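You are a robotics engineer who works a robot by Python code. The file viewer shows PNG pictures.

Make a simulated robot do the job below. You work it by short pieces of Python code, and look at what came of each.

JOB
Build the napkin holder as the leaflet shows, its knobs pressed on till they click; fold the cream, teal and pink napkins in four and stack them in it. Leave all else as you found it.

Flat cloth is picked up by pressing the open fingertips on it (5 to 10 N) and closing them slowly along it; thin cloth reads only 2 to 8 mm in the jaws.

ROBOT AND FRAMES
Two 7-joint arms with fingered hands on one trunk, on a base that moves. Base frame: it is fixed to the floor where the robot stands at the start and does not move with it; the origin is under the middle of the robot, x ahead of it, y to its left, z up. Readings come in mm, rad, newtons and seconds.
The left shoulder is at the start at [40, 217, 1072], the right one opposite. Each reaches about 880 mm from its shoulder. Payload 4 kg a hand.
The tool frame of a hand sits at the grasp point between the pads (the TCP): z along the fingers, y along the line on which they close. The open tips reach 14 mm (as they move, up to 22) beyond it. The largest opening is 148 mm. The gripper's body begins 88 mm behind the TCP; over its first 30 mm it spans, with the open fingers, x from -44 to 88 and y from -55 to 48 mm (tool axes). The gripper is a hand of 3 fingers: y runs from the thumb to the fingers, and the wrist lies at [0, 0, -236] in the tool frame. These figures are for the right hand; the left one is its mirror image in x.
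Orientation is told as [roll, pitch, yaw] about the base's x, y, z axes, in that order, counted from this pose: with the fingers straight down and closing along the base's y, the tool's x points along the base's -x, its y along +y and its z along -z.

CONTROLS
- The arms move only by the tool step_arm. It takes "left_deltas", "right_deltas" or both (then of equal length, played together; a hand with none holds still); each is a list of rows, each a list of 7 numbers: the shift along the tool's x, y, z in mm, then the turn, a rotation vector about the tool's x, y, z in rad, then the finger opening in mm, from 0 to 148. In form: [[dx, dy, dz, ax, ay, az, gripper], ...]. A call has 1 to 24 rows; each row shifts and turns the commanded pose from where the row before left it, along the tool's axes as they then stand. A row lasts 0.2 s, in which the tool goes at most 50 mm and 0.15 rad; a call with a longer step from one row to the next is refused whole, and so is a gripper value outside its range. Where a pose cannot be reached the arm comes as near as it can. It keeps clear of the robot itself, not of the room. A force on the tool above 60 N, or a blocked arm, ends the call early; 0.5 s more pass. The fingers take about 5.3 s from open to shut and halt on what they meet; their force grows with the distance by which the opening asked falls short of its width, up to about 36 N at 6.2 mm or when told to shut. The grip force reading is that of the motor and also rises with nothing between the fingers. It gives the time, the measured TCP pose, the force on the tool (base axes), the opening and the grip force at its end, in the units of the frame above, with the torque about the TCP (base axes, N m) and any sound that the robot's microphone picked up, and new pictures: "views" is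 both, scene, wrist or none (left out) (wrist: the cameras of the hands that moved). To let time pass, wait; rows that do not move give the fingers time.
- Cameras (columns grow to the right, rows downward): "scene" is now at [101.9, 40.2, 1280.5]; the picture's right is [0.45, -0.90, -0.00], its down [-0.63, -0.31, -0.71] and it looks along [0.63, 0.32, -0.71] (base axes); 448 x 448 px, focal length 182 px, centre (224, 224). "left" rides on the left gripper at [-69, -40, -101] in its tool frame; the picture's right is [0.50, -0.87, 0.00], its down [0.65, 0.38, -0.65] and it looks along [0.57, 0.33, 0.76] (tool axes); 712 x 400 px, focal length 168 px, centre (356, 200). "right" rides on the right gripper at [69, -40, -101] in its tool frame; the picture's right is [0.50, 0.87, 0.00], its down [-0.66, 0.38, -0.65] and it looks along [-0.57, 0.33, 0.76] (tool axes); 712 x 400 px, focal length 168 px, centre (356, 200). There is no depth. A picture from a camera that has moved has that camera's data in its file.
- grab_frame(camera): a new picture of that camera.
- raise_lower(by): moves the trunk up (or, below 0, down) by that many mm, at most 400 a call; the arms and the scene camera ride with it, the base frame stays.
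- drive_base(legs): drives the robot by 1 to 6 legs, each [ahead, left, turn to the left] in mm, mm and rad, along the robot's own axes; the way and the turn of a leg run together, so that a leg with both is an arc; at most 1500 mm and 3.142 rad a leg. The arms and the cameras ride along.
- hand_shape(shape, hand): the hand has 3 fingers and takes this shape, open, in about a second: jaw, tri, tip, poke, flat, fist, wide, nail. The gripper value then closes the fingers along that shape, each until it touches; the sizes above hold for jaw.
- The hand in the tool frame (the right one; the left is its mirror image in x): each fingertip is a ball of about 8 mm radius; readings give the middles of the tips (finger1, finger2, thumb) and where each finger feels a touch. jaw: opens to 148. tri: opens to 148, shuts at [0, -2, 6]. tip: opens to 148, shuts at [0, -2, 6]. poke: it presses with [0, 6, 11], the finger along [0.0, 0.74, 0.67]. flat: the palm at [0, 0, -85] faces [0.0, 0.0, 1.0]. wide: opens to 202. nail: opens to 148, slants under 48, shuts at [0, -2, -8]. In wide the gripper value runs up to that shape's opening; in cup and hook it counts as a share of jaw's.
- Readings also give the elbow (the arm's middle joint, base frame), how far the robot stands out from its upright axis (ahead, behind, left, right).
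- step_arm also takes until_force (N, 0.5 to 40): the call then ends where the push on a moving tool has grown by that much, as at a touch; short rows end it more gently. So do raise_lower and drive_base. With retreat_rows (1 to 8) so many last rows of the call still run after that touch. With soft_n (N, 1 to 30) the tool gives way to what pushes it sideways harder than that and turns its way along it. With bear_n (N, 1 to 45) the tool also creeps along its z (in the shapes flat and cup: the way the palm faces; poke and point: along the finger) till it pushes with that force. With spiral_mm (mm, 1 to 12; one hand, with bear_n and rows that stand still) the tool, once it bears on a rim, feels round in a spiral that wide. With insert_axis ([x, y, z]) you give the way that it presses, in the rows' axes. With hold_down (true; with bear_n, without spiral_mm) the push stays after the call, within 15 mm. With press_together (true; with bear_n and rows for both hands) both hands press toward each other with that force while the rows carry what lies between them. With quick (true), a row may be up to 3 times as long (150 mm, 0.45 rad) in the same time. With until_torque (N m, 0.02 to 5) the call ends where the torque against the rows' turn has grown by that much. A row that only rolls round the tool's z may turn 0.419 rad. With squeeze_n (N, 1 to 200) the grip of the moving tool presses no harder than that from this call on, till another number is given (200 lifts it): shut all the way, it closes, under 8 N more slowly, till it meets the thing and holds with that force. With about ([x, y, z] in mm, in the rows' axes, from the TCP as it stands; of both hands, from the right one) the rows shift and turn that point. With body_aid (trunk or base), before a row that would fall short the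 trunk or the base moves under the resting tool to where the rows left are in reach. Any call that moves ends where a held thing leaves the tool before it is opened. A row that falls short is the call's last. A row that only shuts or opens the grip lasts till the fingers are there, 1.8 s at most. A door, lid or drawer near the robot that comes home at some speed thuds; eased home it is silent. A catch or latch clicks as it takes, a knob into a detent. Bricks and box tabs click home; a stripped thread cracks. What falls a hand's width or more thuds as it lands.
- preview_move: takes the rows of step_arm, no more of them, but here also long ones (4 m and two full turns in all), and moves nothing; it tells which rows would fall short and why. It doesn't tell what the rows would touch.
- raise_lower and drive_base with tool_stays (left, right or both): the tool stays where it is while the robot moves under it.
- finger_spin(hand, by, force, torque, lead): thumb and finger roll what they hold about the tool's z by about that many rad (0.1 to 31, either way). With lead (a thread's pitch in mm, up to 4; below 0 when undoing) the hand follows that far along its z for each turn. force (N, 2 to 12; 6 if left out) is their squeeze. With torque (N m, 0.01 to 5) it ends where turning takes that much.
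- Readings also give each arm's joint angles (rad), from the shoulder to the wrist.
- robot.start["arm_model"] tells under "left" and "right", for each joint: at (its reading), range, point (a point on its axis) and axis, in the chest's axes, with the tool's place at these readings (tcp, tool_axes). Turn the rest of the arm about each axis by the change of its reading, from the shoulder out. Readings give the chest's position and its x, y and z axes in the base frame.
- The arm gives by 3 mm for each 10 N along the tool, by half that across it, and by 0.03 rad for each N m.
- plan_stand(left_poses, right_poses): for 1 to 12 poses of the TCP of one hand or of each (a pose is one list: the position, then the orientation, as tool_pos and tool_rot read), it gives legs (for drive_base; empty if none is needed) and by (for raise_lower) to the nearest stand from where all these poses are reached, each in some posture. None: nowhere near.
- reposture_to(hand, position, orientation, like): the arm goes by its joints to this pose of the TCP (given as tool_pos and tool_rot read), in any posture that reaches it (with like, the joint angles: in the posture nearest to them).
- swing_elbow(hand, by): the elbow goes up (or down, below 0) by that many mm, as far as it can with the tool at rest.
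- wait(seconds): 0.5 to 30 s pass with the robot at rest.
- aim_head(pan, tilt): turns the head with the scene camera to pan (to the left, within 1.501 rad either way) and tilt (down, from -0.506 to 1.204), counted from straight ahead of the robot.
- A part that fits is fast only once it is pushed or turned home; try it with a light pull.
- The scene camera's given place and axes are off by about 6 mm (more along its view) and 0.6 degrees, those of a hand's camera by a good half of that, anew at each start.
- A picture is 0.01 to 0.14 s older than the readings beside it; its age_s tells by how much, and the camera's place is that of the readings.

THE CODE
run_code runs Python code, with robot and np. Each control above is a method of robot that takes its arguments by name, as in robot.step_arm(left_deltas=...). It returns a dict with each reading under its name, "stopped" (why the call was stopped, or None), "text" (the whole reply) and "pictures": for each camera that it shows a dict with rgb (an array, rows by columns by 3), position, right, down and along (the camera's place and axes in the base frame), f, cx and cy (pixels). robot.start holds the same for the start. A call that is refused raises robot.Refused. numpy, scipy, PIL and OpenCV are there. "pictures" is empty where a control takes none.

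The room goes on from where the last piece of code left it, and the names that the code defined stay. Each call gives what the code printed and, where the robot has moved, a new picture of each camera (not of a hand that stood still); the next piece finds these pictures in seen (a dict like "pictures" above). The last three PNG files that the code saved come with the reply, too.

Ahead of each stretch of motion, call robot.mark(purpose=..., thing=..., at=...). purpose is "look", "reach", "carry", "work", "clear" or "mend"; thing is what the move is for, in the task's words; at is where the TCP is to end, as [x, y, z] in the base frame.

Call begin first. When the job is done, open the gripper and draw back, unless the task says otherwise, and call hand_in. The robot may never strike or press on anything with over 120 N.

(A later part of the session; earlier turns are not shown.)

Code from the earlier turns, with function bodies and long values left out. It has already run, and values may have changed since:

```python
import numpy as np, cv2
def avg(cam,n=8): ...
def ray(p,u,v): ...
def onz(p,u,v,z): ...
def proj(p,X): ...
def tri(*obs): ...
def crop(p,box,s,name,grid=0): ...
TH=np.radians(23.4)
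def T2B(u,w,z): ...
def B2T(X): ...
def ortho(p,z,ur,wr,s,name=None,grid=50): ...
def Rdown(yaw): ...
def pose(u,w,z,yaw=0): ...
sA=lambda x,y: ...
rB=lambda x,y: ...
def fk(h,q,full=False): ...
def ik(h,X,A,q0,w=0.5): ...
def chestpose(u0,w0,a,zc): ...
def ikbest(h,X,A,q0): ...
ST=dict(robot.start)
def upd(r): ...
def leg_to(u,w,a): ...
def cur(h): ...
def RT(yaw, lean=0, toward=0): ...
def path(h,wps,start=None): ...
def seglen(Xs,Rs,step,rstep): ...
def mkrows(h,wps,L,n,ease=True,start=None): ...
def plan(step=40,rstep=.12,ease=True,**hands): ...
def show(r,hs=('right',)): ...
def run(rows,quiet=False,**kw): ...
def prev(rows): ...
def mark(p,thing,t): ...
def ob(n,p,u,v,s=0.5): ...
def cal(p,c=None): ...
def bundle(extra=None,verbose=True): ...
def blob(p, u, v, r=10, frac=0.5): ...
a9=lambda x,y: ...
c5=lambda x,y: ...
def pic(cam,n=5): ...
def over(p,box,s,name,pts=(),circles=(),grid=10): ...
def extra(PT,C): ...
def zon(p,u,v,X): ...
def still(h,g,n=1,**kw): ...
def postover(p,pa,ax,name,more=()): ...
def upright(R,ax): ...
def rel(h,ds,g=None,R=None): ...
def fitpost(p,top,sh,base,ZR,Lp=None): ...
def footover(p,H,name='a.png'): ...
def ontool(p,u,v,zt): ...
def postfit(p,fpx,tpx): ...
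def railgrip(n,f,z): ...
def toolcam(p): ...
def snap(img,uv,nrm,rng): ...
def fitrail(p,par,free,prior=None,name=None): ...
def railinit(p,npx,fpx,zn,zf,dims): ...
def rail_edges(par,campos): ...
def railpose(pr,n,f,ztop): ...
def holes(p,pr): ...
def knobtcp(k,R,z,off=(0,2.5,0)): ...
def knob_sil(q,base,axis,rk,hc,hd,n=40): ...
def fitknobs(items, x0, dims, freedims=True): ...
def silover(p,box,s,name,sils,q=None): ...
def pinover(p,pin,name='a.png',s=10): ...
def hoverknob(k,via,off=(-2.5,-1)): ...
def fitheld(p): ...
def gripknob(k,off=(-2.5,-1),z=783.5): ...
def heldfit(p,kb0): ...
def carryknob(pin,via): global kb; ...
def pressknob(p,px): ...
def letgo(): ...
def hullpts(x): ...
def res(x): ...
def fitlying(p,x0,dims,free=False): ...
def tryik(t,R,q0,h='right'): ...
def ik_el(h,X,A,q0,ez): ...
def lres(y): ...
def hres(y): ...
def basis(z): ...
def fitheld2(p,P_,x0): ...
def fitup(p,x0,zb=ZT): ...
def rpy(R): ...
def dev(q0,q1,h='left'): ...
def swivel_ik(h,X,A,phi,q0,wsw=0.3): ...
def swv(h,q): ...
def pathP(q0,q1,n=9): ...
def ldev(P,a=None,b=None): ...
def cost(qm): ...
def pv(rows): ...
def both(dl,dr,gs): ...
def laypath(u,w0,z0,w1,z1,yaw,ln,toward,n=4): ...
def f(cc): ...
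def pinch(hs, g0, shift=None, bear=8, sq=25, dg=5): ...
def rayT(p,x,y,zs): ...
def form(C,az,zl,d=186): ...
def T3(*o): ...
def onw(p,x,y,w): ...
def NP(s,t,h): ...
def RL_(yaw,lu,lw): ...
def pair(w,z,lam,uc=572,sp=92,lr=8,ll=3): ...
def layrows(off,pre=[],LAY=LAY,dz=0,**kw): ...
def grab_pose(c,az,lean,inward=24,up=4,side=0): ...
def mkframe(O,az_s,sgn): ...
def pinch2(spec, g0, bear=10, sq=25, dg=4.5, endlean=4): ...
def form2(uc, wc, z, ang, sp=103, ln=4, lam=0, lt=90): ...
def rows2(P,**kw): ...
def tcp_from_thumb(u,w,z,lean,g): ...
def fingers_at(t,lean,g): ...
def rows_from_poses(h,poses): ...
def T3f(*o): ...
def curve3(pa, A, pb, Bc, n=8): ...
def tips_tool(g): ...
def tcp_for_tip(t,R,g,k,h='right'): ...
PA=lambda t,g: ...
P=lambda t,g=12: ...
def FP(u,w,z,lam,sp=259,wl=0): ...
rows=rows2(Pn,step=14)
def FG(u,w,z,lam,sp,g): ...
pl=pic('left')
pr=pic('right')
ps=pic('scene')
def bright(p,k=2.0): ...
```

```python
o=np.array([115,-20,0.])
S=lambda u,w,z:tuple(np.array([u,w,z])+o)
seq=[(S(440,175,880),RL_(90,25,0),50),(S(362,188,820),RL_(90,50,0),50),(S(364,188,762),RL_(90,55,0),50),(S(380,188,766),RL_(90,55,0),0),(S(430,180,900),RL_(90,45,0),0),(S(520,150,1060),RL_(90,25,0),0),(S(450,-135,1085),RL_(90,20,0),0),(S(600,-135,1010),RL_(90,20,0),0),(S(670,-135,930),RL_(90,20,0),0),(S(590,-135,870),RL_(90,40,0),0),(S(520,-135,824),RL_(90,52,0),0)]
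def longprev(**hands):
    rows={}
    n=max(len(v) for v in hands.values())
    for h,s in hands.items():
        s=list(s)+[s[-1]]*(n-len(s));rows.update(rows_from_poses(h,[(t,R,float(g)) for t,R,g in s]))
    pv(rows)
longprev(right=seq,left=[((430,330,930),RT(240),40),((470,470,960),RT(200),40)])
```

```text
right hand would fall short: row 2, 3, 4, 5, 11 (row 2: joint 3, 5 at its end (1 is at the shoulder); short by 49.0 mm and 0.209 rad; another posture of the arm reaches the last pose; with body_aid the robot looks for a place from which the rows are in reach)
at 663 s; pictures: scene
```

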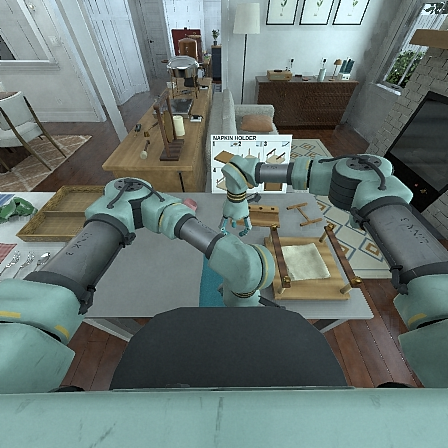

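```python
import io,contextlib
def prevtxt(**hands):
    rows={}
    n=max(len(v) for v in hands.values())
    for h,s in hands.items():
        s=list(s)+[s[-1]]*(n-len(s));rows.update(rows_from_poses(h,[(t,R,float(g)) for t,R,g in s]))
    with contextlib.redirect_stdout(io.StringIO()): t=prev(rows)
    return t.split('left fingertips')[0].split('right fingertips')[0].strip()[:230]
print([np.round(j['range'],2).tolist() for j in robot.start['arm_model']['right']['joints']] if 'joints' in robot.start['arm_model']['right'] else robot.start['arm_model']['right'].keys())
for bu,bw,dz in [(-80,250,0),(-80,350,0),(-10,350,0),(-150,250,0),(-80,250,-100),(-80,350,-100),(-10,400,0)]:
    o=np.array([105-bu,170-bw,-dz])
    S=lambda u,w,z:tuple(np.array([u,w,z])+o)
    seq=[(S(420,175,880),RL_(90,25,0),50),(S(362,188,820),RL_(90,50,0),50),(S(364,188,762),RL_(90,55,0),50),(S(380,188,766),RL_(90,55,0),0),(S(430,180,900),RL_(90,45,0),0),(S(480,150,1060),RL_(90,25,0),0)]
    print(bu,bw,dz,prevtxt(right=seq,left=[((430,330,930),RT(240),40),((470,470,960),RT(200),40)]))
```

```text
dict_keys(['at', 'range', 'point', 'axis', 'slides', 'tcp', 'tool_axes'])
-80 250 0 right hand would fall short: row 2, 3, 4, 5 (row 2: joint 3, 5 at its end (1 is at the shoulder); short by 52.0 mm and 0.262 rad; another posture of the arm reaches the last pose; with body_aid the robot looks for a place from whi
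-80 350 0 right hand would fall short: row 2, 3, 4, 5, 6 (row 2: joint 5 at its end (1 is at the shoulder); short by 67.0 mm and 0.349 rad; another posture of the arm reaches the last pose; with body_aid the robot looks for a place from whi
-10 350 0 right hand would fall short: row 2, 3, 4, 5, 6 (row 2: joint 5 at its end (1 is at the shoulder); short by 82.0 mm and 0.419 rad; another posture of the arm reaches the last pose; with body_aid the robot looks for a place from whi
-150 250 0 right hand would fall short: row 2, 3, 4, 5 (row 2: joint 3, 5 at its end (1 is at the shoulder); short by 38.0 mm and 0.192 rad; another posture of the arm reaches the last pose; with body_aid the robot looks for a place from whi
-80 250 -100 right hand would fall short: row 2, 3, 4, 5 (row 2: joint 3, 5 at its end (1 is at the shoulder); short by 31.0 mm and 0.157 rad; another posture of the arm reaches the last pose; with body_aid the robot looks for a place from whi
-80 350 -100 right hand would fall short: row 2, 3, 4, 5 (row 2: joint 5 at its end (1 is at the shoulder); short by 49.0 mm and 0.244 rad; another posture of the arm reaches the last pose; with body_aid the robot looks for a place from which 
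-10 400 0 right hand would fall short: row 2, 3, 4, 5, 6 (row 2: joint 5 at its end (1 is at the shoulder); short by 83.0 mm and 0.436 rad; another posture of the arm reaches the last pose; with body_aid the robot looks for a place from whi
at 663 s; pictures: scene
```

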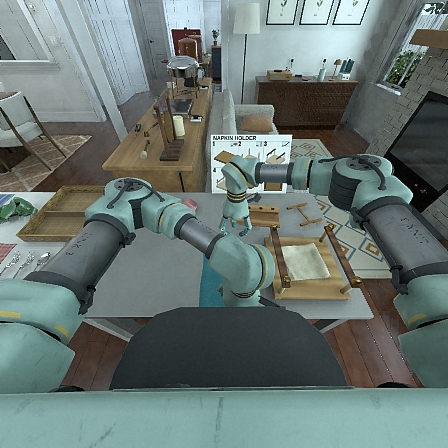

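```python
q0=np.array(ST['right_joint angles']);qf=q0.copy();qf[4]+=np.pi;qf[5]*=-1;qf[6]-=np.pi;print(qf)
bu,bw=-10,190
o=np.array([105-bu,170-bw,0]);S=lambda u,w,z:tuple(np.array([u,w,z])+o)
seq=[(S(400,180,890),RL_(90,40,0),50),(S(362,188,820),RL_(90,50,0),50),(S(364,188,762),RL_(90,55,0),50),(S(380,188,766),RL_(90,55,0),0),(S(430,180,900),RL_(90,45,0),0),(S(520,150,1060),RL_(90,25,0),0),(S(450,-135,1085),RL_(90,20,0),0),(S(600,-135,1010),RL_(90,20,0),0),(S(670,-135,930),RL_(90,20,0),0),(S(590,-135,870),RL_(90,40,0),0),(S(520,-135,824),RL_(90,52,0),0)]
q=qf;Q=[]
for t,R,g in seq: q=tryik(t,R,q);Q.append(q)
# joint-space path of the turn-over
c=np.array(ST['chest position']);Rc=np.array(ST['chest axes']).T
for s in np.linspace(0,1,9):
    X,A,P_=fk('right',q0+(Q[0]-q0)*s,True);print(round(s,2),B2T(Rc@X+c).round(),B2T(Rc@A[:,2]).round(2))
```

```text
[ 1.55  0.2  -1.83  1.31  1.2  -1.6  -2.53]
[515 160 890] 0 [ 1.36  0.15 -1.98  2.27  1.39 -2.27 -0.13] elbow [ 502.  -74. 1134.] wrist [ 364.  160. 1070.]
[477 168 820] 0 [ 1.08  0.07 -2.15  2.16  1.25 -2.64  0.17] elbow [ 462.  -48. 1035.] wrist [296. 168. 971.]
[479 168 762] 0 [ 1.03  0.   -2.33  1.96  1.02 -2.47  0.17] elbow [ 449.  -26. 1015.] wrist [286. 168. 897.]
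[495 168 766] 0 [ 1.07 -0.   -2.34  1.95  0.99 -2.39  0.14] elbow [ 458.  -25. 1030.] wrist [302. 168. 901.]
[545 160 900] 0 [ 1.43  0.14 -2.04  2.22  1.29 -2.2  -0.15] elbow [ 508.  -70. 1158.] wrist [ 378.  160. 1067.]
[ 635  130 1060] 0 [ 1.63  0.35 -1.48  1.9   1.89 -2.02 -0.95] elbow [ 500. -146. 1245.] wrist [ 535.  130. 1274.]
[ 565 -155 1085] 0 [ 1.6   1.16 -1.3   2.17  2.11 -1.99 -1.5 ] elbow [ 322. -371. 1235.] wrist [ 484. -155. 1306.]
[ 715 -155 1010] 0 [ 1.41  0.87 -1.28  1.58  1.79 -1.77 -1.91] elbow [ 404. -308. 1188.] wrist [ 634. -155. 1231.]
[ 785 -155  930] 0 [ 1.3   0.67 -1.27  1.17  1.62 -1.54 -2.21] elbow [ 443. -253. 1149.] wrist [ 704. -155. 1151.]
[ 705 -155  870] 0 [ 0.9   0.95 -1.17  1.79  0.94 -1.21 -1.85] elbow [ 338. -330. 1085.] wrist [ 553. -155. 1050.]
[ 635 -155  824] 0 [ 0.52  1.04 -1.1   1.99  0.32 -1.06 -1.54] elbow [ 264. -349. 1048.] wrist [ 449. -155.  969.]
0.0 [645. 134. 903.] [-0.06  0.   -1.  ]
0.12 [589. 249. 908.] [-0.16  0.41 -0.9 ]
0.25 [545. 341. 953.] [-0.19  0.74 -0.64]
0.38 [ 537.  394. 1003.] [-0.06  0.93 -0.37]
0.5 [ 560.  404. 1020.] [ 0.2   0.95 -0.25]
0.62 [583. 375. 992.] [ 0.46  0.82 -0.34]
0.75 [580. 313. 939.] [ 0.61  0.57 -0.55]
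0.88 [550. 233. 898.] [ 0.64  0.26 -0.72]
1.0 [515. 160. 890.] [ 0.64 -0.   -0.77]
at 663 s; pictures: none, as the robot has not moved
```

```python
rng=np.array(robot.start['arm_model']['right']['range'])
def sols(h,t,R,n=60,seed=0):
    c=np.array(ST['chest position']);Rc=np.array(ST['chest axes']).T;rs=np.random.RandomState(seed);out=[]
    for i in range(n):
        q_,e=ikbest(h,Rc.T@(T2B(*t)-c),Rc.T@R,rng[:,0]+rs.rand(7)*(rng[:,1]-rng[:,0]))
        if e<2:
            P_=fk(h,q_,True)[2];out.append((min(np.min(q_-rng[:,0]),np.min(rng[:,1]-q_)),q_,B2T(Rc@P_[3]+c).round()))
    return sorted(out,key=lambda a:-a[0])
for bu,bw in [(-10,190),(-70,260),(-70,330)]:
    o=np.array([105-bu,170-bw,0]);S=lambda u,w,z:tuple(np.array([u,w,z])+o)
    print(bu,bw)
    for m,q,el in sols('right',S(372,188,764),RL_(90,55,0),30)[:6]: print('  ',round(m,2),q,el-np.array([105,170,0]))
```

```text
-10 190
   0.56 [ 0.3   0.25 -1.42  1.96  0.01 -1.95 -1.14] [ 153. -278.  878.]
   0.56 [ 0.33  0.25 -1.46  1.96  0.06 -1.98 -1.08] [ 164. -280.  882.]
   0.56 [ 0.43  0.26 -1.58  1.96  0.17 -2.08 -0.92] [ 194. -281.  894.]
   0.56 [ 0.59  0.24 -1.77  1.96  0.38 -2.22 -0.66] [ 240. -276.  919.]
   0.56 [ 0.43  0.26 -1.58  1.96  1.9   2.08  0.8 ] [ 194. -281.  894.]
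   0.56 [ 0.06  0.18 -1.13  1.96  1.89  1.68  0.62] [  78. -255.  859.]
-70 260
   0.54 [-0.01  0.22 -0.79  1.98 -0.18 -1.38 -1.84] [  61. -276.  861.]
   0.54 [-0.    0.22 -0.8   1.98 -0.18 -1.39 -1.84] [  62. -277.  861.]
   0.54 [ 0.02  0.24 -0.84  1.98 -0.17 -1.42 -1.78] [  71. -285.  863.]
   0.54 [ 0.09  0.3  -0.93  1.98 -0.13 -1.49 -1.66] [  93. -302.  869.]
   0.54 [ 0.27  0.39 -1.17  1.98 -0.01 -1.65 -1.38] [ 145. -331.  889.]
   0.54 [ 0.36  0.42 -1.3   1.98  0.05 -1.72 -1.24] [ 173. -341.  902.]
-70 330
   0.46 [-0.19  0.16 -0.42  2.06 -0.09 -1.13 -2.28] [   1. -264.  861.]
   0.46 [-0.02  0.41 -0.74  2.06 -0.09 -1.32 -1.81] [  58. -345.  879.]
   0.46 [ 0.01  0.44 -0.8   2.06 -0.08 -1.36 -1.74] [  69. -355.  883.]
   0.46 [ 0.13  0.52 -0.97  2.06 -0.05 -1.45 -1.55] [ 101. -379.  898.]
   0.46 [ 0.2   0.56 -1.07  2.06 -0.03 -1.5  -1.45] [ 120. -390.  908.]
   0.46 [ 0.3   0.6  -1.21  2.06  0.01 -1.57 -1.31] [ 147. -401.  922.]
at 663 s; pictures: none, as the robot has not moved
```

```python
mark('clear','teal napkin',(450,530,960))
rows=plan(left=[((420,330,935),RT(235),40),((450,530,960),RT(190,8,270),40)],step=45);pv(rows)
r=run(rows,quiet=True)
ps=pic('scene');pl=pic('left')
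ortho(cal(ps),763,(340,740),(-40,380),2.5,'s.png');ortho(cal(bright(pl,1.8)),763,(340,740),(-40,380),2.5,'l.png');
mark('reach','teal napkin',(385,188,870))
r=upd(robot.drive_base(legs=[leg_to(-50,240,0)]));print(r['stopped'],B2T(np.r_[ST['robot x, y, heading'][:2],0]),ST['robot x, y, heading'][2]-TH)
for h in ['left','right']: print(h,B2T(cur(h)[0]),ST[h+'_joint angles'])
ps=pic('scene');pr=pic('right')
ortho(cal(bright(pr,1.5)),763,(340,740),(-40,380),2.5,'r.png');
```

```text
every row is in reach
None [-51.25 239.88   0.  ] -0.0014070449666730989
left [294.69 600.67 960.9 ] [1.141, 1.398, -1.183, 2.225, 2.136, -1.787, -0.035]
right [490.43 205.2  901.2 ] [1.552, 0.206, -1.829, 1.307, -1.937, 1.602, 0.609]
at 668 s; pictures: scene, right, left, s.png, l.png, r.png
```

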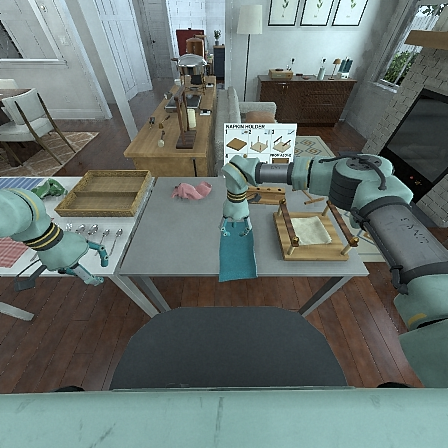

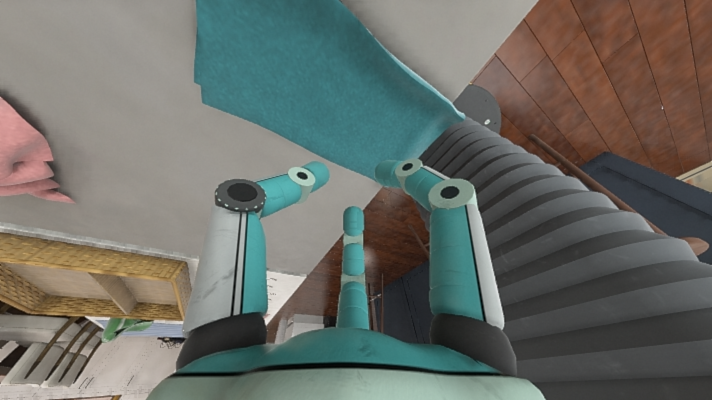

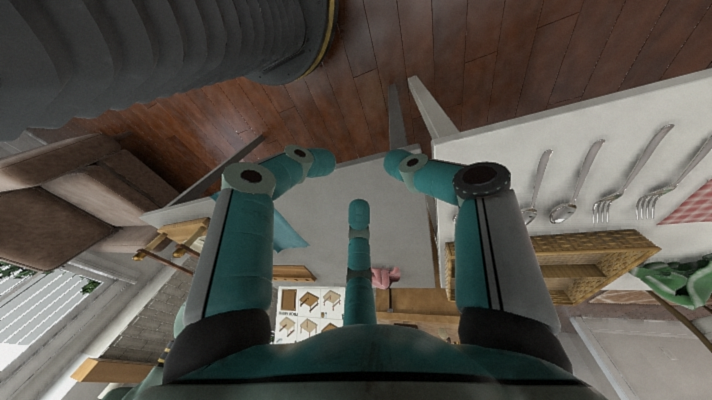

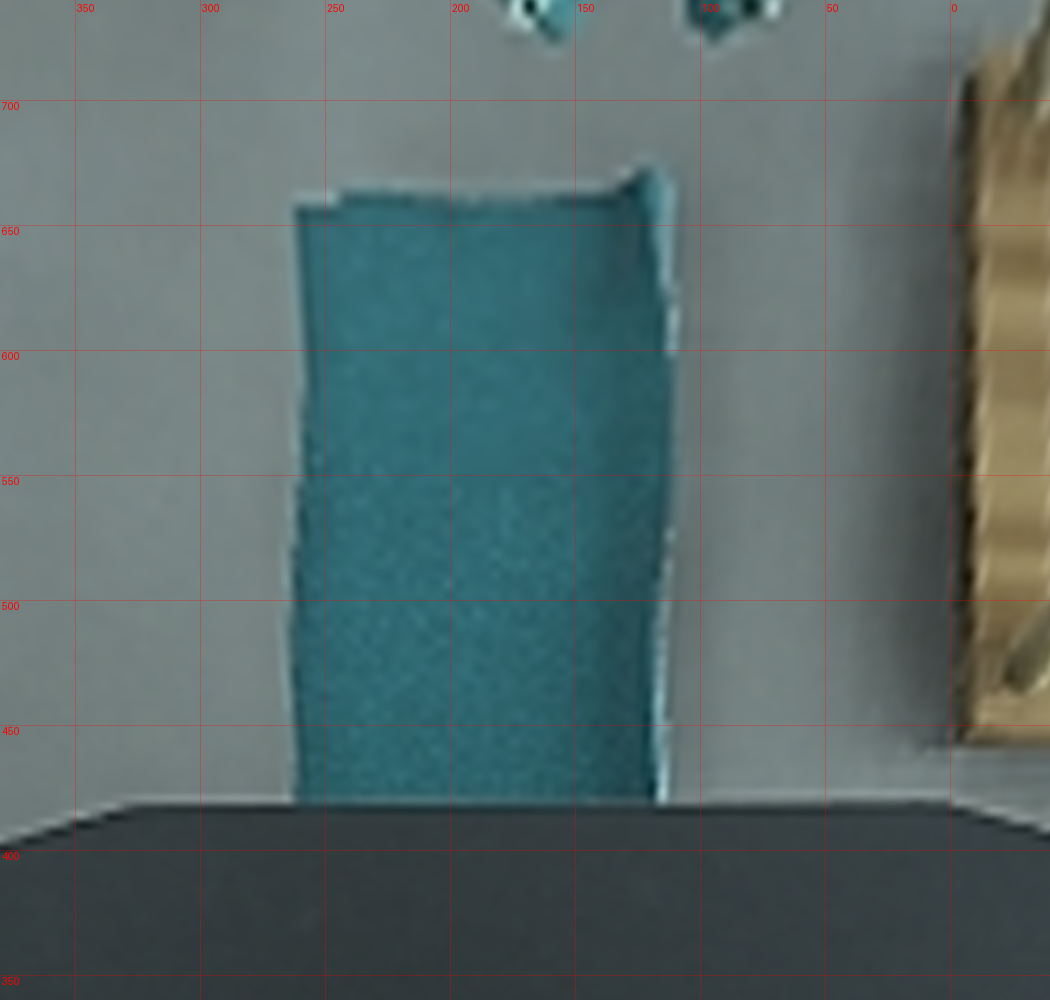

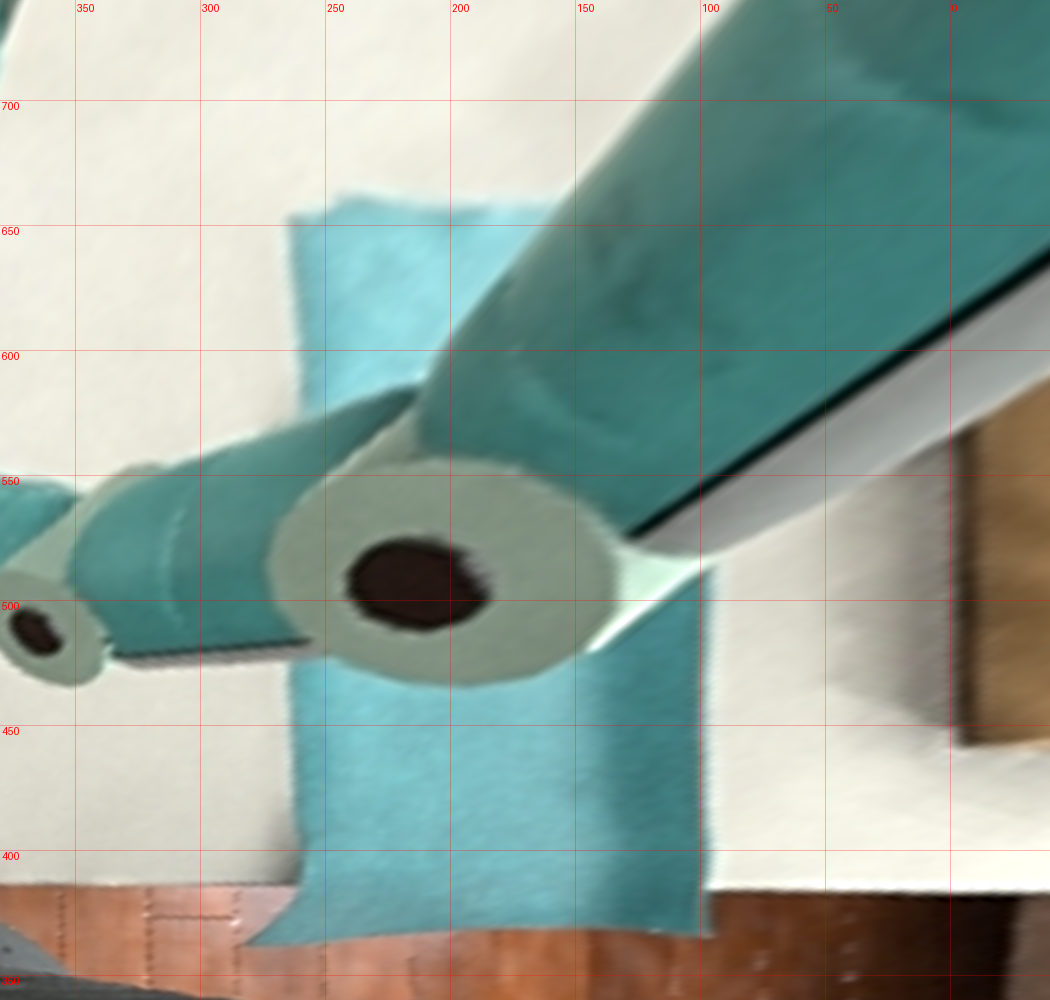

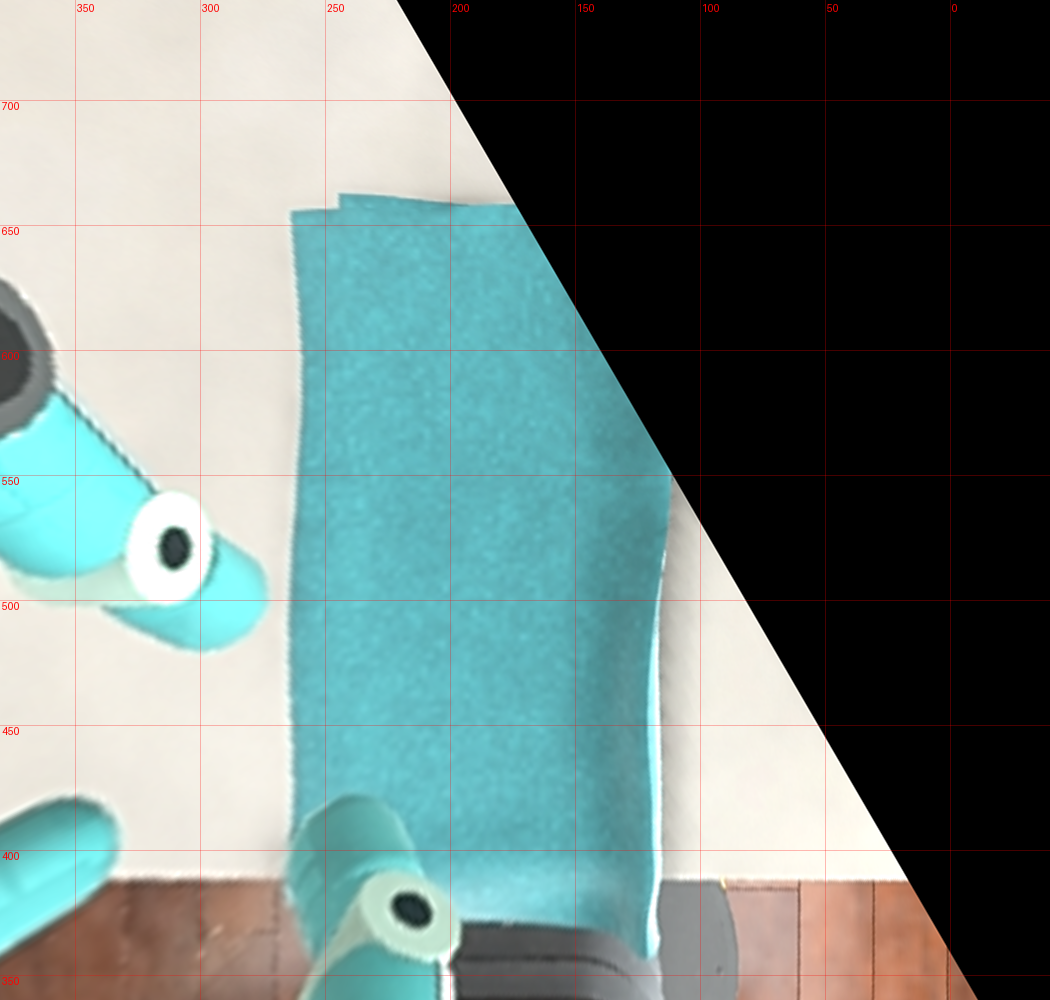

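```python
t=(365,188,860);R=RL_(90,48,0)
qT=tryik(t,R,np.array([0.4,0.35,-1.3,2.1,0.2,-1.8,-1.2]))
q0=np.array(ST['right_joint angles']);c=np.array(ST['chest position']);Rc=np.array(ST['chest axes']).T
for s in np.linspace(0,1,9):
    X,A,P_=fk('right',q0+(qT-q0)*s,True);print(round(s,2),B2T(Rc@X+c).round(),B2T(Rc@A[:,2]).round(2),'elbow',B2T(Rc@P_[3]+c).round())
```

```text
[365 188 860] 0 [ 0.33  0.27 -1.07  2.29  0.48 -2.25 -1.34] elbow [119. -49. 888.] wrist [ 190.  188. 1018.]
0.0 [488. 204. 905.] [-0.06 -0.   -1.  ] elbow [ 353.  -22. 1209.]
0.12 [424. 334. 888.] [-0.16  0.47 -0.87] elbow [ 347.  -24. 1157.]
0.25 [376. 433. 936.] [-0.17  0.84 -0.51] elbow [ 333.  -27. 1106.]
0.38 [ 374.  476. 1009.] [ 0.01  0.99 -0.1 ] elbow [ 312.  -30. 1057.]
0.5 [ 411.  461. 1052.] [0.34 0.93 0.14] elbow [ 284.  -34. 1013.]
0.62 [ 452.  406. 1039.] [0.69 0.72 0.11] elbow [250. -37. 973.]
0.75 [461. 334. 980.] [ 0.88  0.46 -0.14] elbow [211. -41. 938.]
0.88 [427. 259. 910.] [ 0.87  0.21 -0.44] elbow [167. -45. 910.]
1.0 [365. 188. 860.] [ 0.74  0.   -0.67] elbow [119. -49. 888.]
at 668 s; pictures: none, as the robot has not moved
```

```python
r=upd(robot.reposture_to(hand='right',position=[float(x) for x in T2B(*t)],orientation=rpy(R),like=[float(x) for x in qT]));show(r,['right']);print(B2T(ST['right_elbow']))
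ps=pic('scene');pr=pic('right')
crop(bright(pr,1.4),(200,20,520,260),4,'r.png',20);crop(ps,(190,220,290,310),10,'s.png',10)
```

```text
right T [364.74 188.44 860.  ] rpy [-47.9    0.    89.82] F [ 0.62 -0.59  1.1 ] M [-0.02, 0.25, 0.07] gap 39.0 gf 0.1 q [0.312, 0.264, -1.066, 2.302, 0.469, -2.265, -1.351]
t 674.3 stopped None []
[114.99 -46.49 885.  ]
at 674 s; pictures: scene, right, r.png, s.png
```

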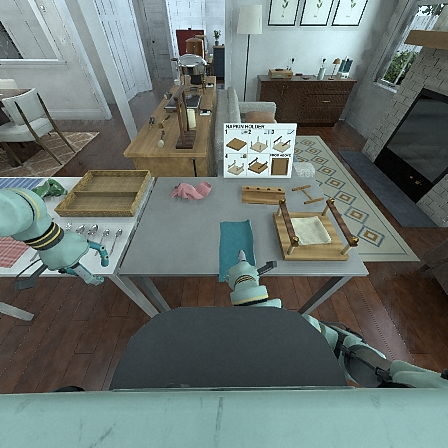

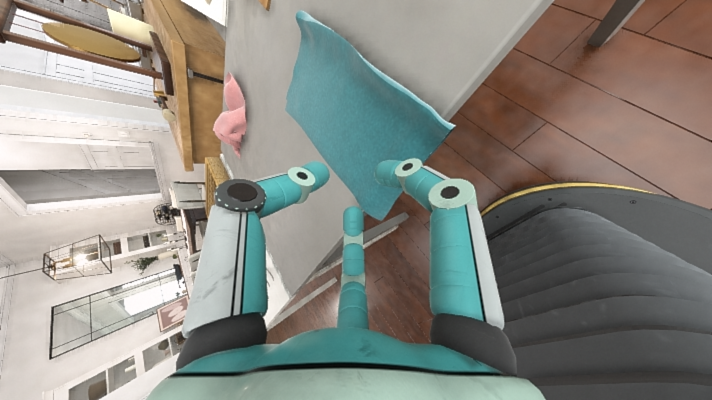

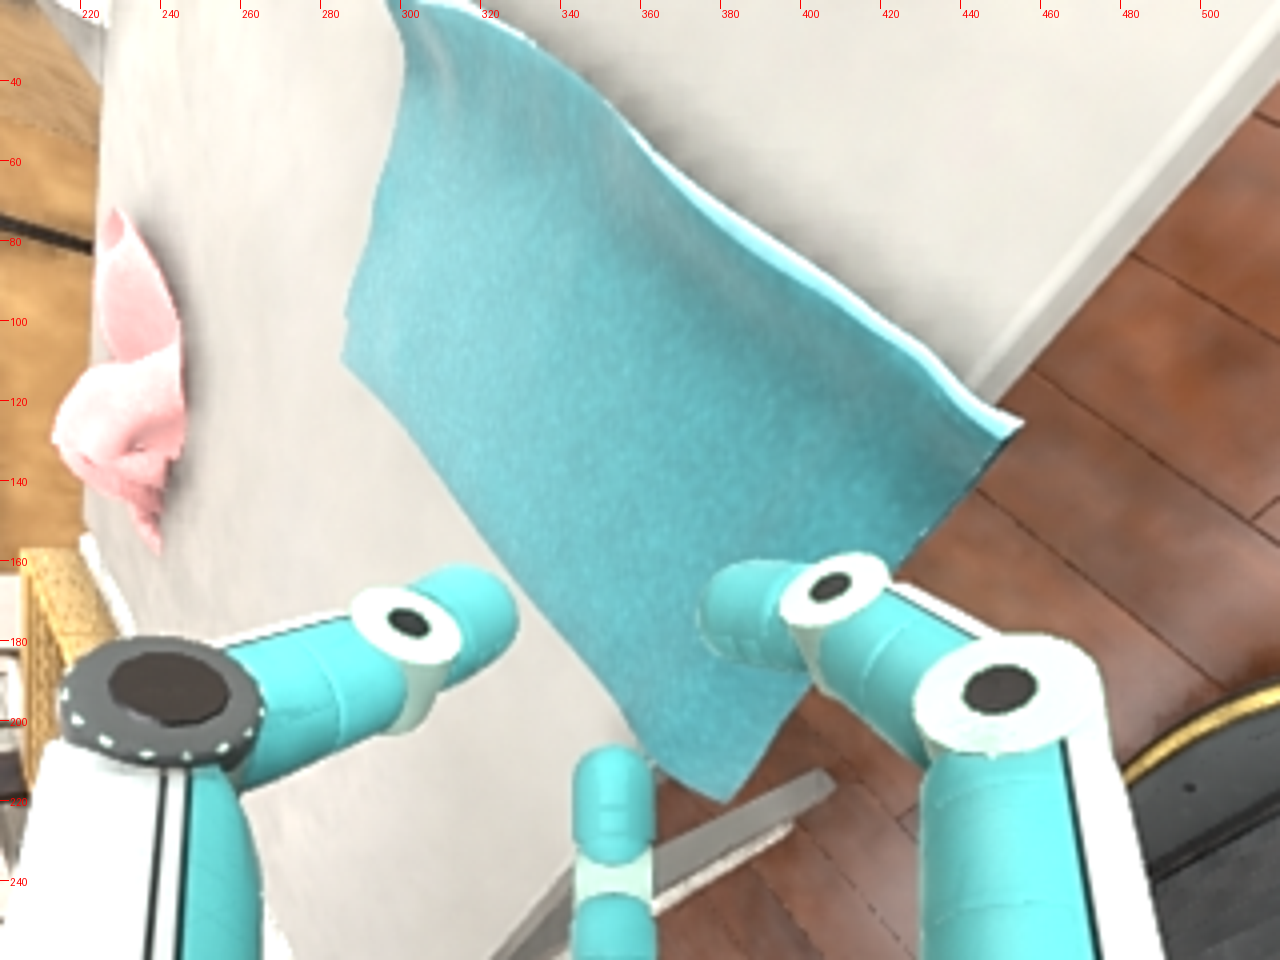

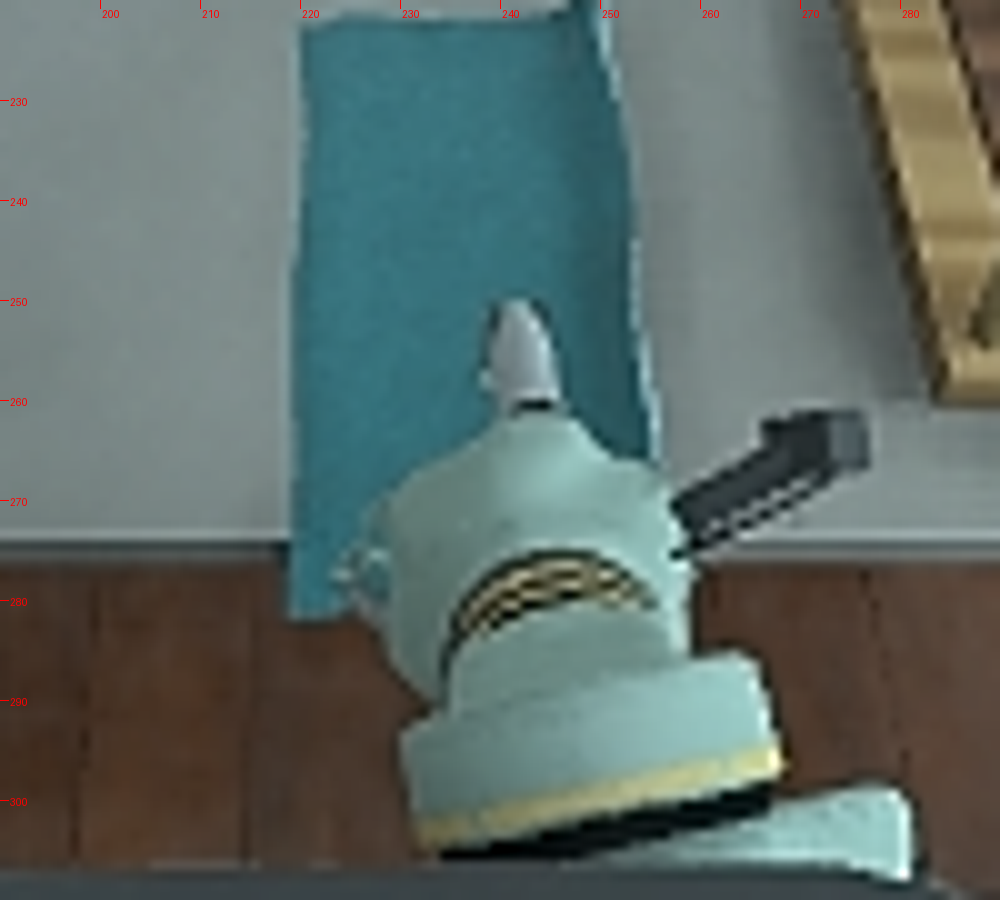

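```python
print(T3f((pr,381,220),(ps,218.7,281.7)))
def onu(p,x,y,u):
    o,d=ray(cal(p),x,y);o=B2T(o);d=B2T(d);return (o+d*(u-o[0])/d[0]).round()
for x,y in [(456,125.5),(430,155),(402,191)]: print(rayT(pr,x,y,[740,750,760,770,780]))
```

```text
(array([360.5, 264.4, 745.8]), [1.1, 1.1])
[array([374., 116., 740.]), array([371., 116., 750.]), array([369., 116., 760.]), array([366., 117., 770.]), array([363., 117., 780.])]
[array([373., 154., 740.]), array([370., 152., 750.]), array([368., 151., 760.]), array([365., 149., 770.]), array([363., 147., 780.])]
[array([368., 210., 740.]), array([366., 206., 750.]), array([363., 202., 760.]), array([361., 198., 770.]), array([358., 193., 780.])]
at 674 s; pictures: none, as the robot has not moved
```

```python
Rc55=RL_(90,55,0)
mark('reach','teal napkin',(372,186,745))
rows=plan(right=[((350,187,800),RL_(90,53,0),50),((350,186,758),Rc55,50),((362,186,751),Rc55,50)],step=14);pv(rows)
r=run(rows)
pr=pic('right')
crop(bright(pr,1.4),(280,20,520,240),5,'r.png',20)
X,R=cur('right');print([B2T(X+R@np.array(t)).round() for t in ST['right_fingertips']])
```

```text
every row is in reach
right T [362.5  186.04 751.  ] rpy [-55.    -0.    90.27] F [ 0.07 -1.34  0.9 ] M [0.05, 0.19, 0.19] gap 50.6 gf 0.0 q [0.487, 0.407, -1.576, 1.972, 0.133, -1.899, -0.955]
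t 677.1 stopped None ["right joints allow a turn about the tool's z of: [0.349, -3.142]"]
[array([358., 157., 734.]), array([359., 215., 734.]), array([386., 186., 775.])]
at 677 s; pictures: scene, right, r.png
```

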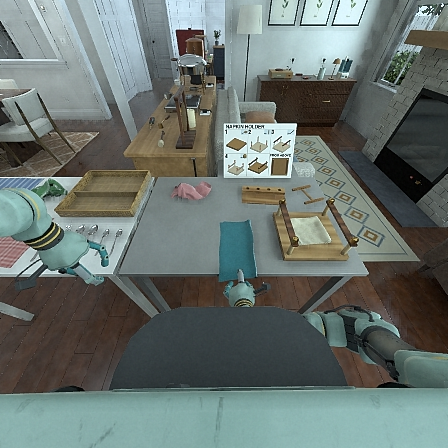

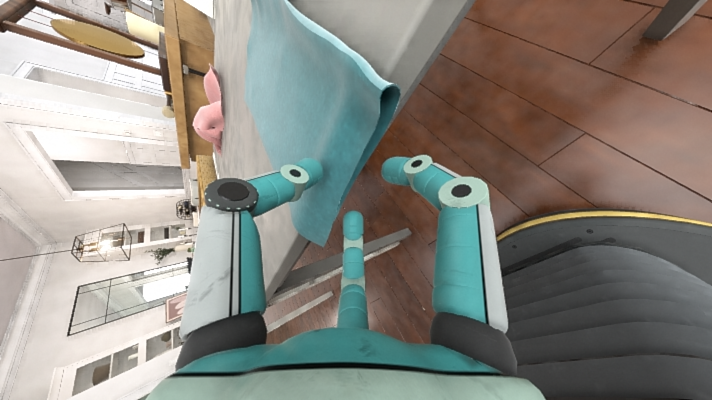

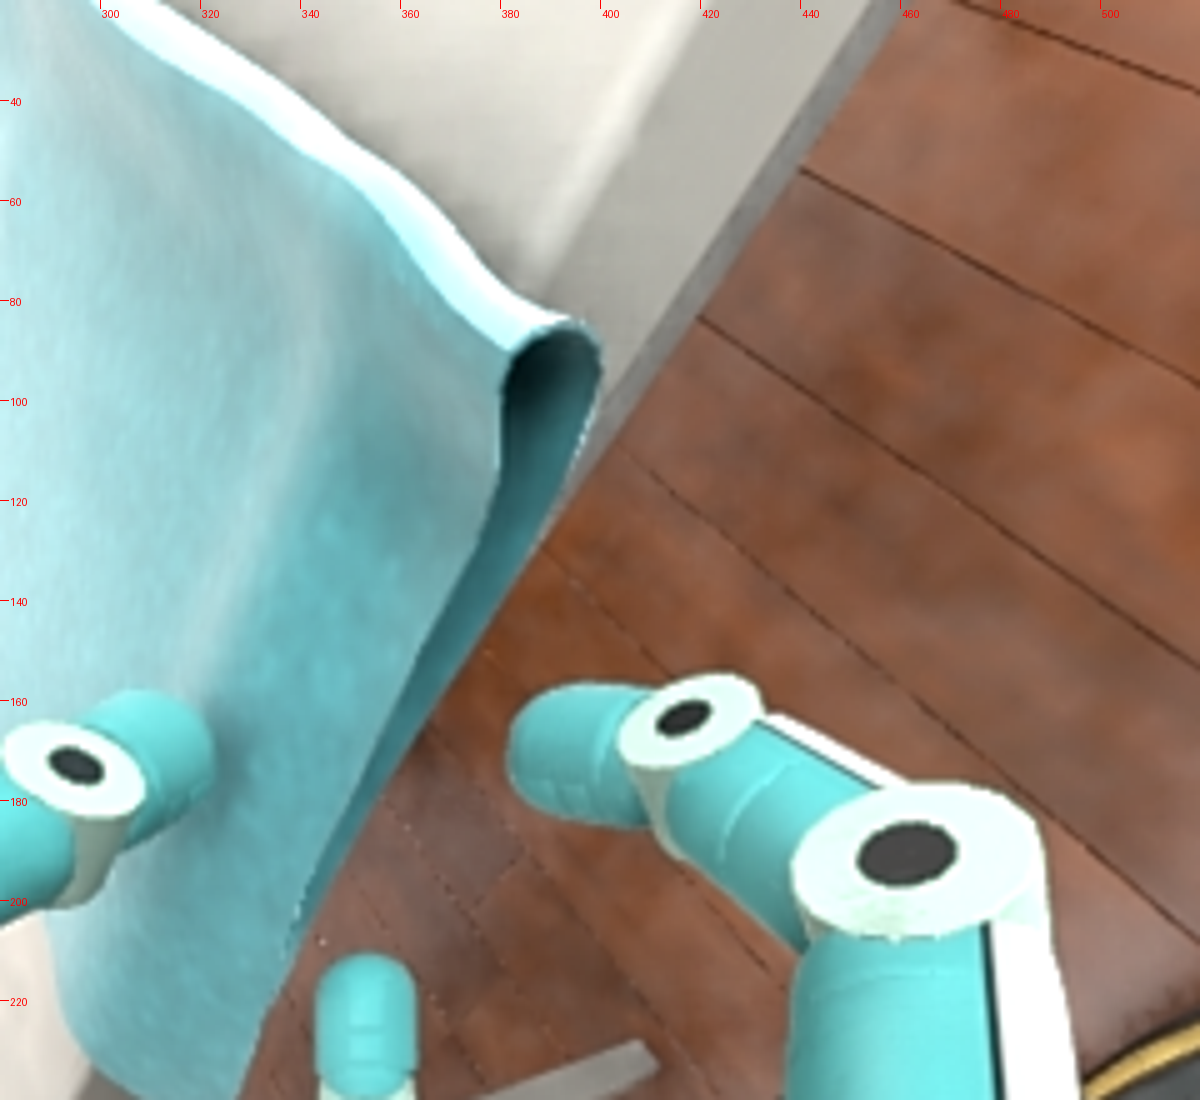

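```python
crop(bright(pr,1.5),(290,180,370,260),12,'r.png',5)
for x,y in [(333,223),(322,245.5),(400,92),(392,84),(355,180),(352,178)]: print((x,y),rayT(pr,x,y,[745,752,760,770]))
```

```text
(333, 223) [array([365., 231., 745.]), array([361., 222., 752.]), array([355., 212., 760.]), array([349., 200., 770.])]
(322, 245.5) [array([360., 263., 745.]), array([355., 252., 752.]), array([351., 239., 760.]), array([345., 224., 770.])]
(400, 92) [array([382., 118., 745.]), array([376., 118., 752.]), array([369., 118., 760.]), array([361., 118., 770.])]
(392, 84) [array([391., 118., 745.]), array([384., 118., 752.]), array([376., 118., 760.]), array([367., 117., 770.])]
(355, 180) [array([372., 182., 745.]), array([367., 177., 752.]), array([361., 171., 760.]), array([354., 164., 770.])]
(352, 178) [array([376., 183., 745.]), array([370., 178., 752.]), array([364., 172., 760.]), array([356., 165., 770.])]
at 677 s; pictures: r.png
```

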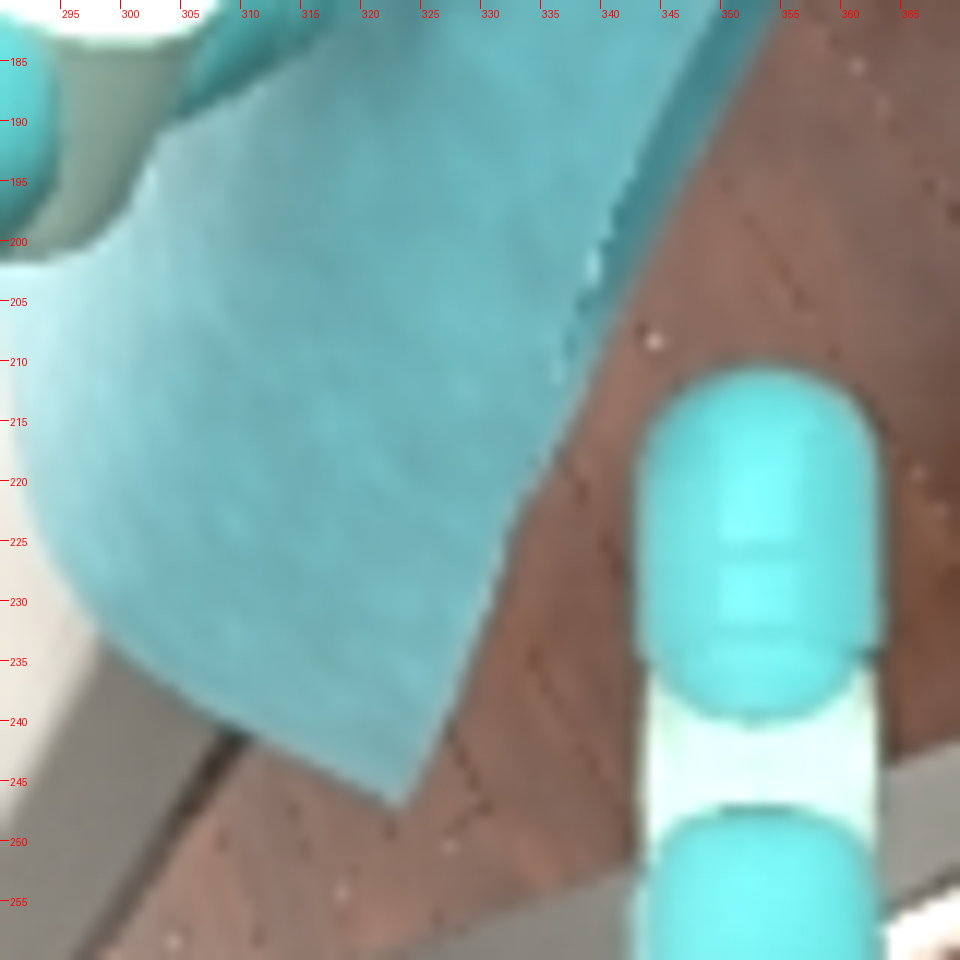

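```python
TH_=lambda u,z,g:(tcp_for_tip((u,187,z),Rc55,g,2),Rc55,float(g))
poses=[TH_(391,773,50),TH_(395,770,50),TH_(395,767,50),TH_(395,766,50),TH_(393,766,47),TH_(390,766,42),TH_(388,766,37),TH_(386,766,32),TH_(385,766.5,27),TH_(384,767,22),TH_(383.5,767.5,17),TH_(383,768,12),TH_(383,768,6),TH_(383,768,0),TH_(383,768,0),TH_(383,768,0)]
mark('work','teal napkin',poses[-1][0])
r=run(rows_from_poses('right',poses),squeeze_n=25,until_force=10)
print(ST['right_fingertips'])
pr=pic('right');ps=pic('scene')
crop(bright(pr,1.4),(260,40,500,280),5,'r.png',20);crop(ps,(190,210,290,300),10,'s.png',10)
```

```text
right T [373.06 186.26 765.3 ] rpy [-54.89   0.    89.82] F [-0.16 -1.13  0.4 ] M [0.07, 0.12, 0.16] gap 17.6 gf 25.6 q [0.501, 0.403, -1.538, 1.997, 0.176, -1.925, -0.984]
t 680.6 stopped None ['left_mean force: [0.78, -1.01, 1.22]', 'right_mean force: [0.24, -1.11, 0.64]', "right joints allow a turn about the tool's z of: [0.873, -3.142]"]
[[5.5, 2.2, 1.4], [-5.2, 2.3, 0.1], [0.7, -13.4, 2.9]]
at 681 s; pictures: scene, right, r.png, s.png
```

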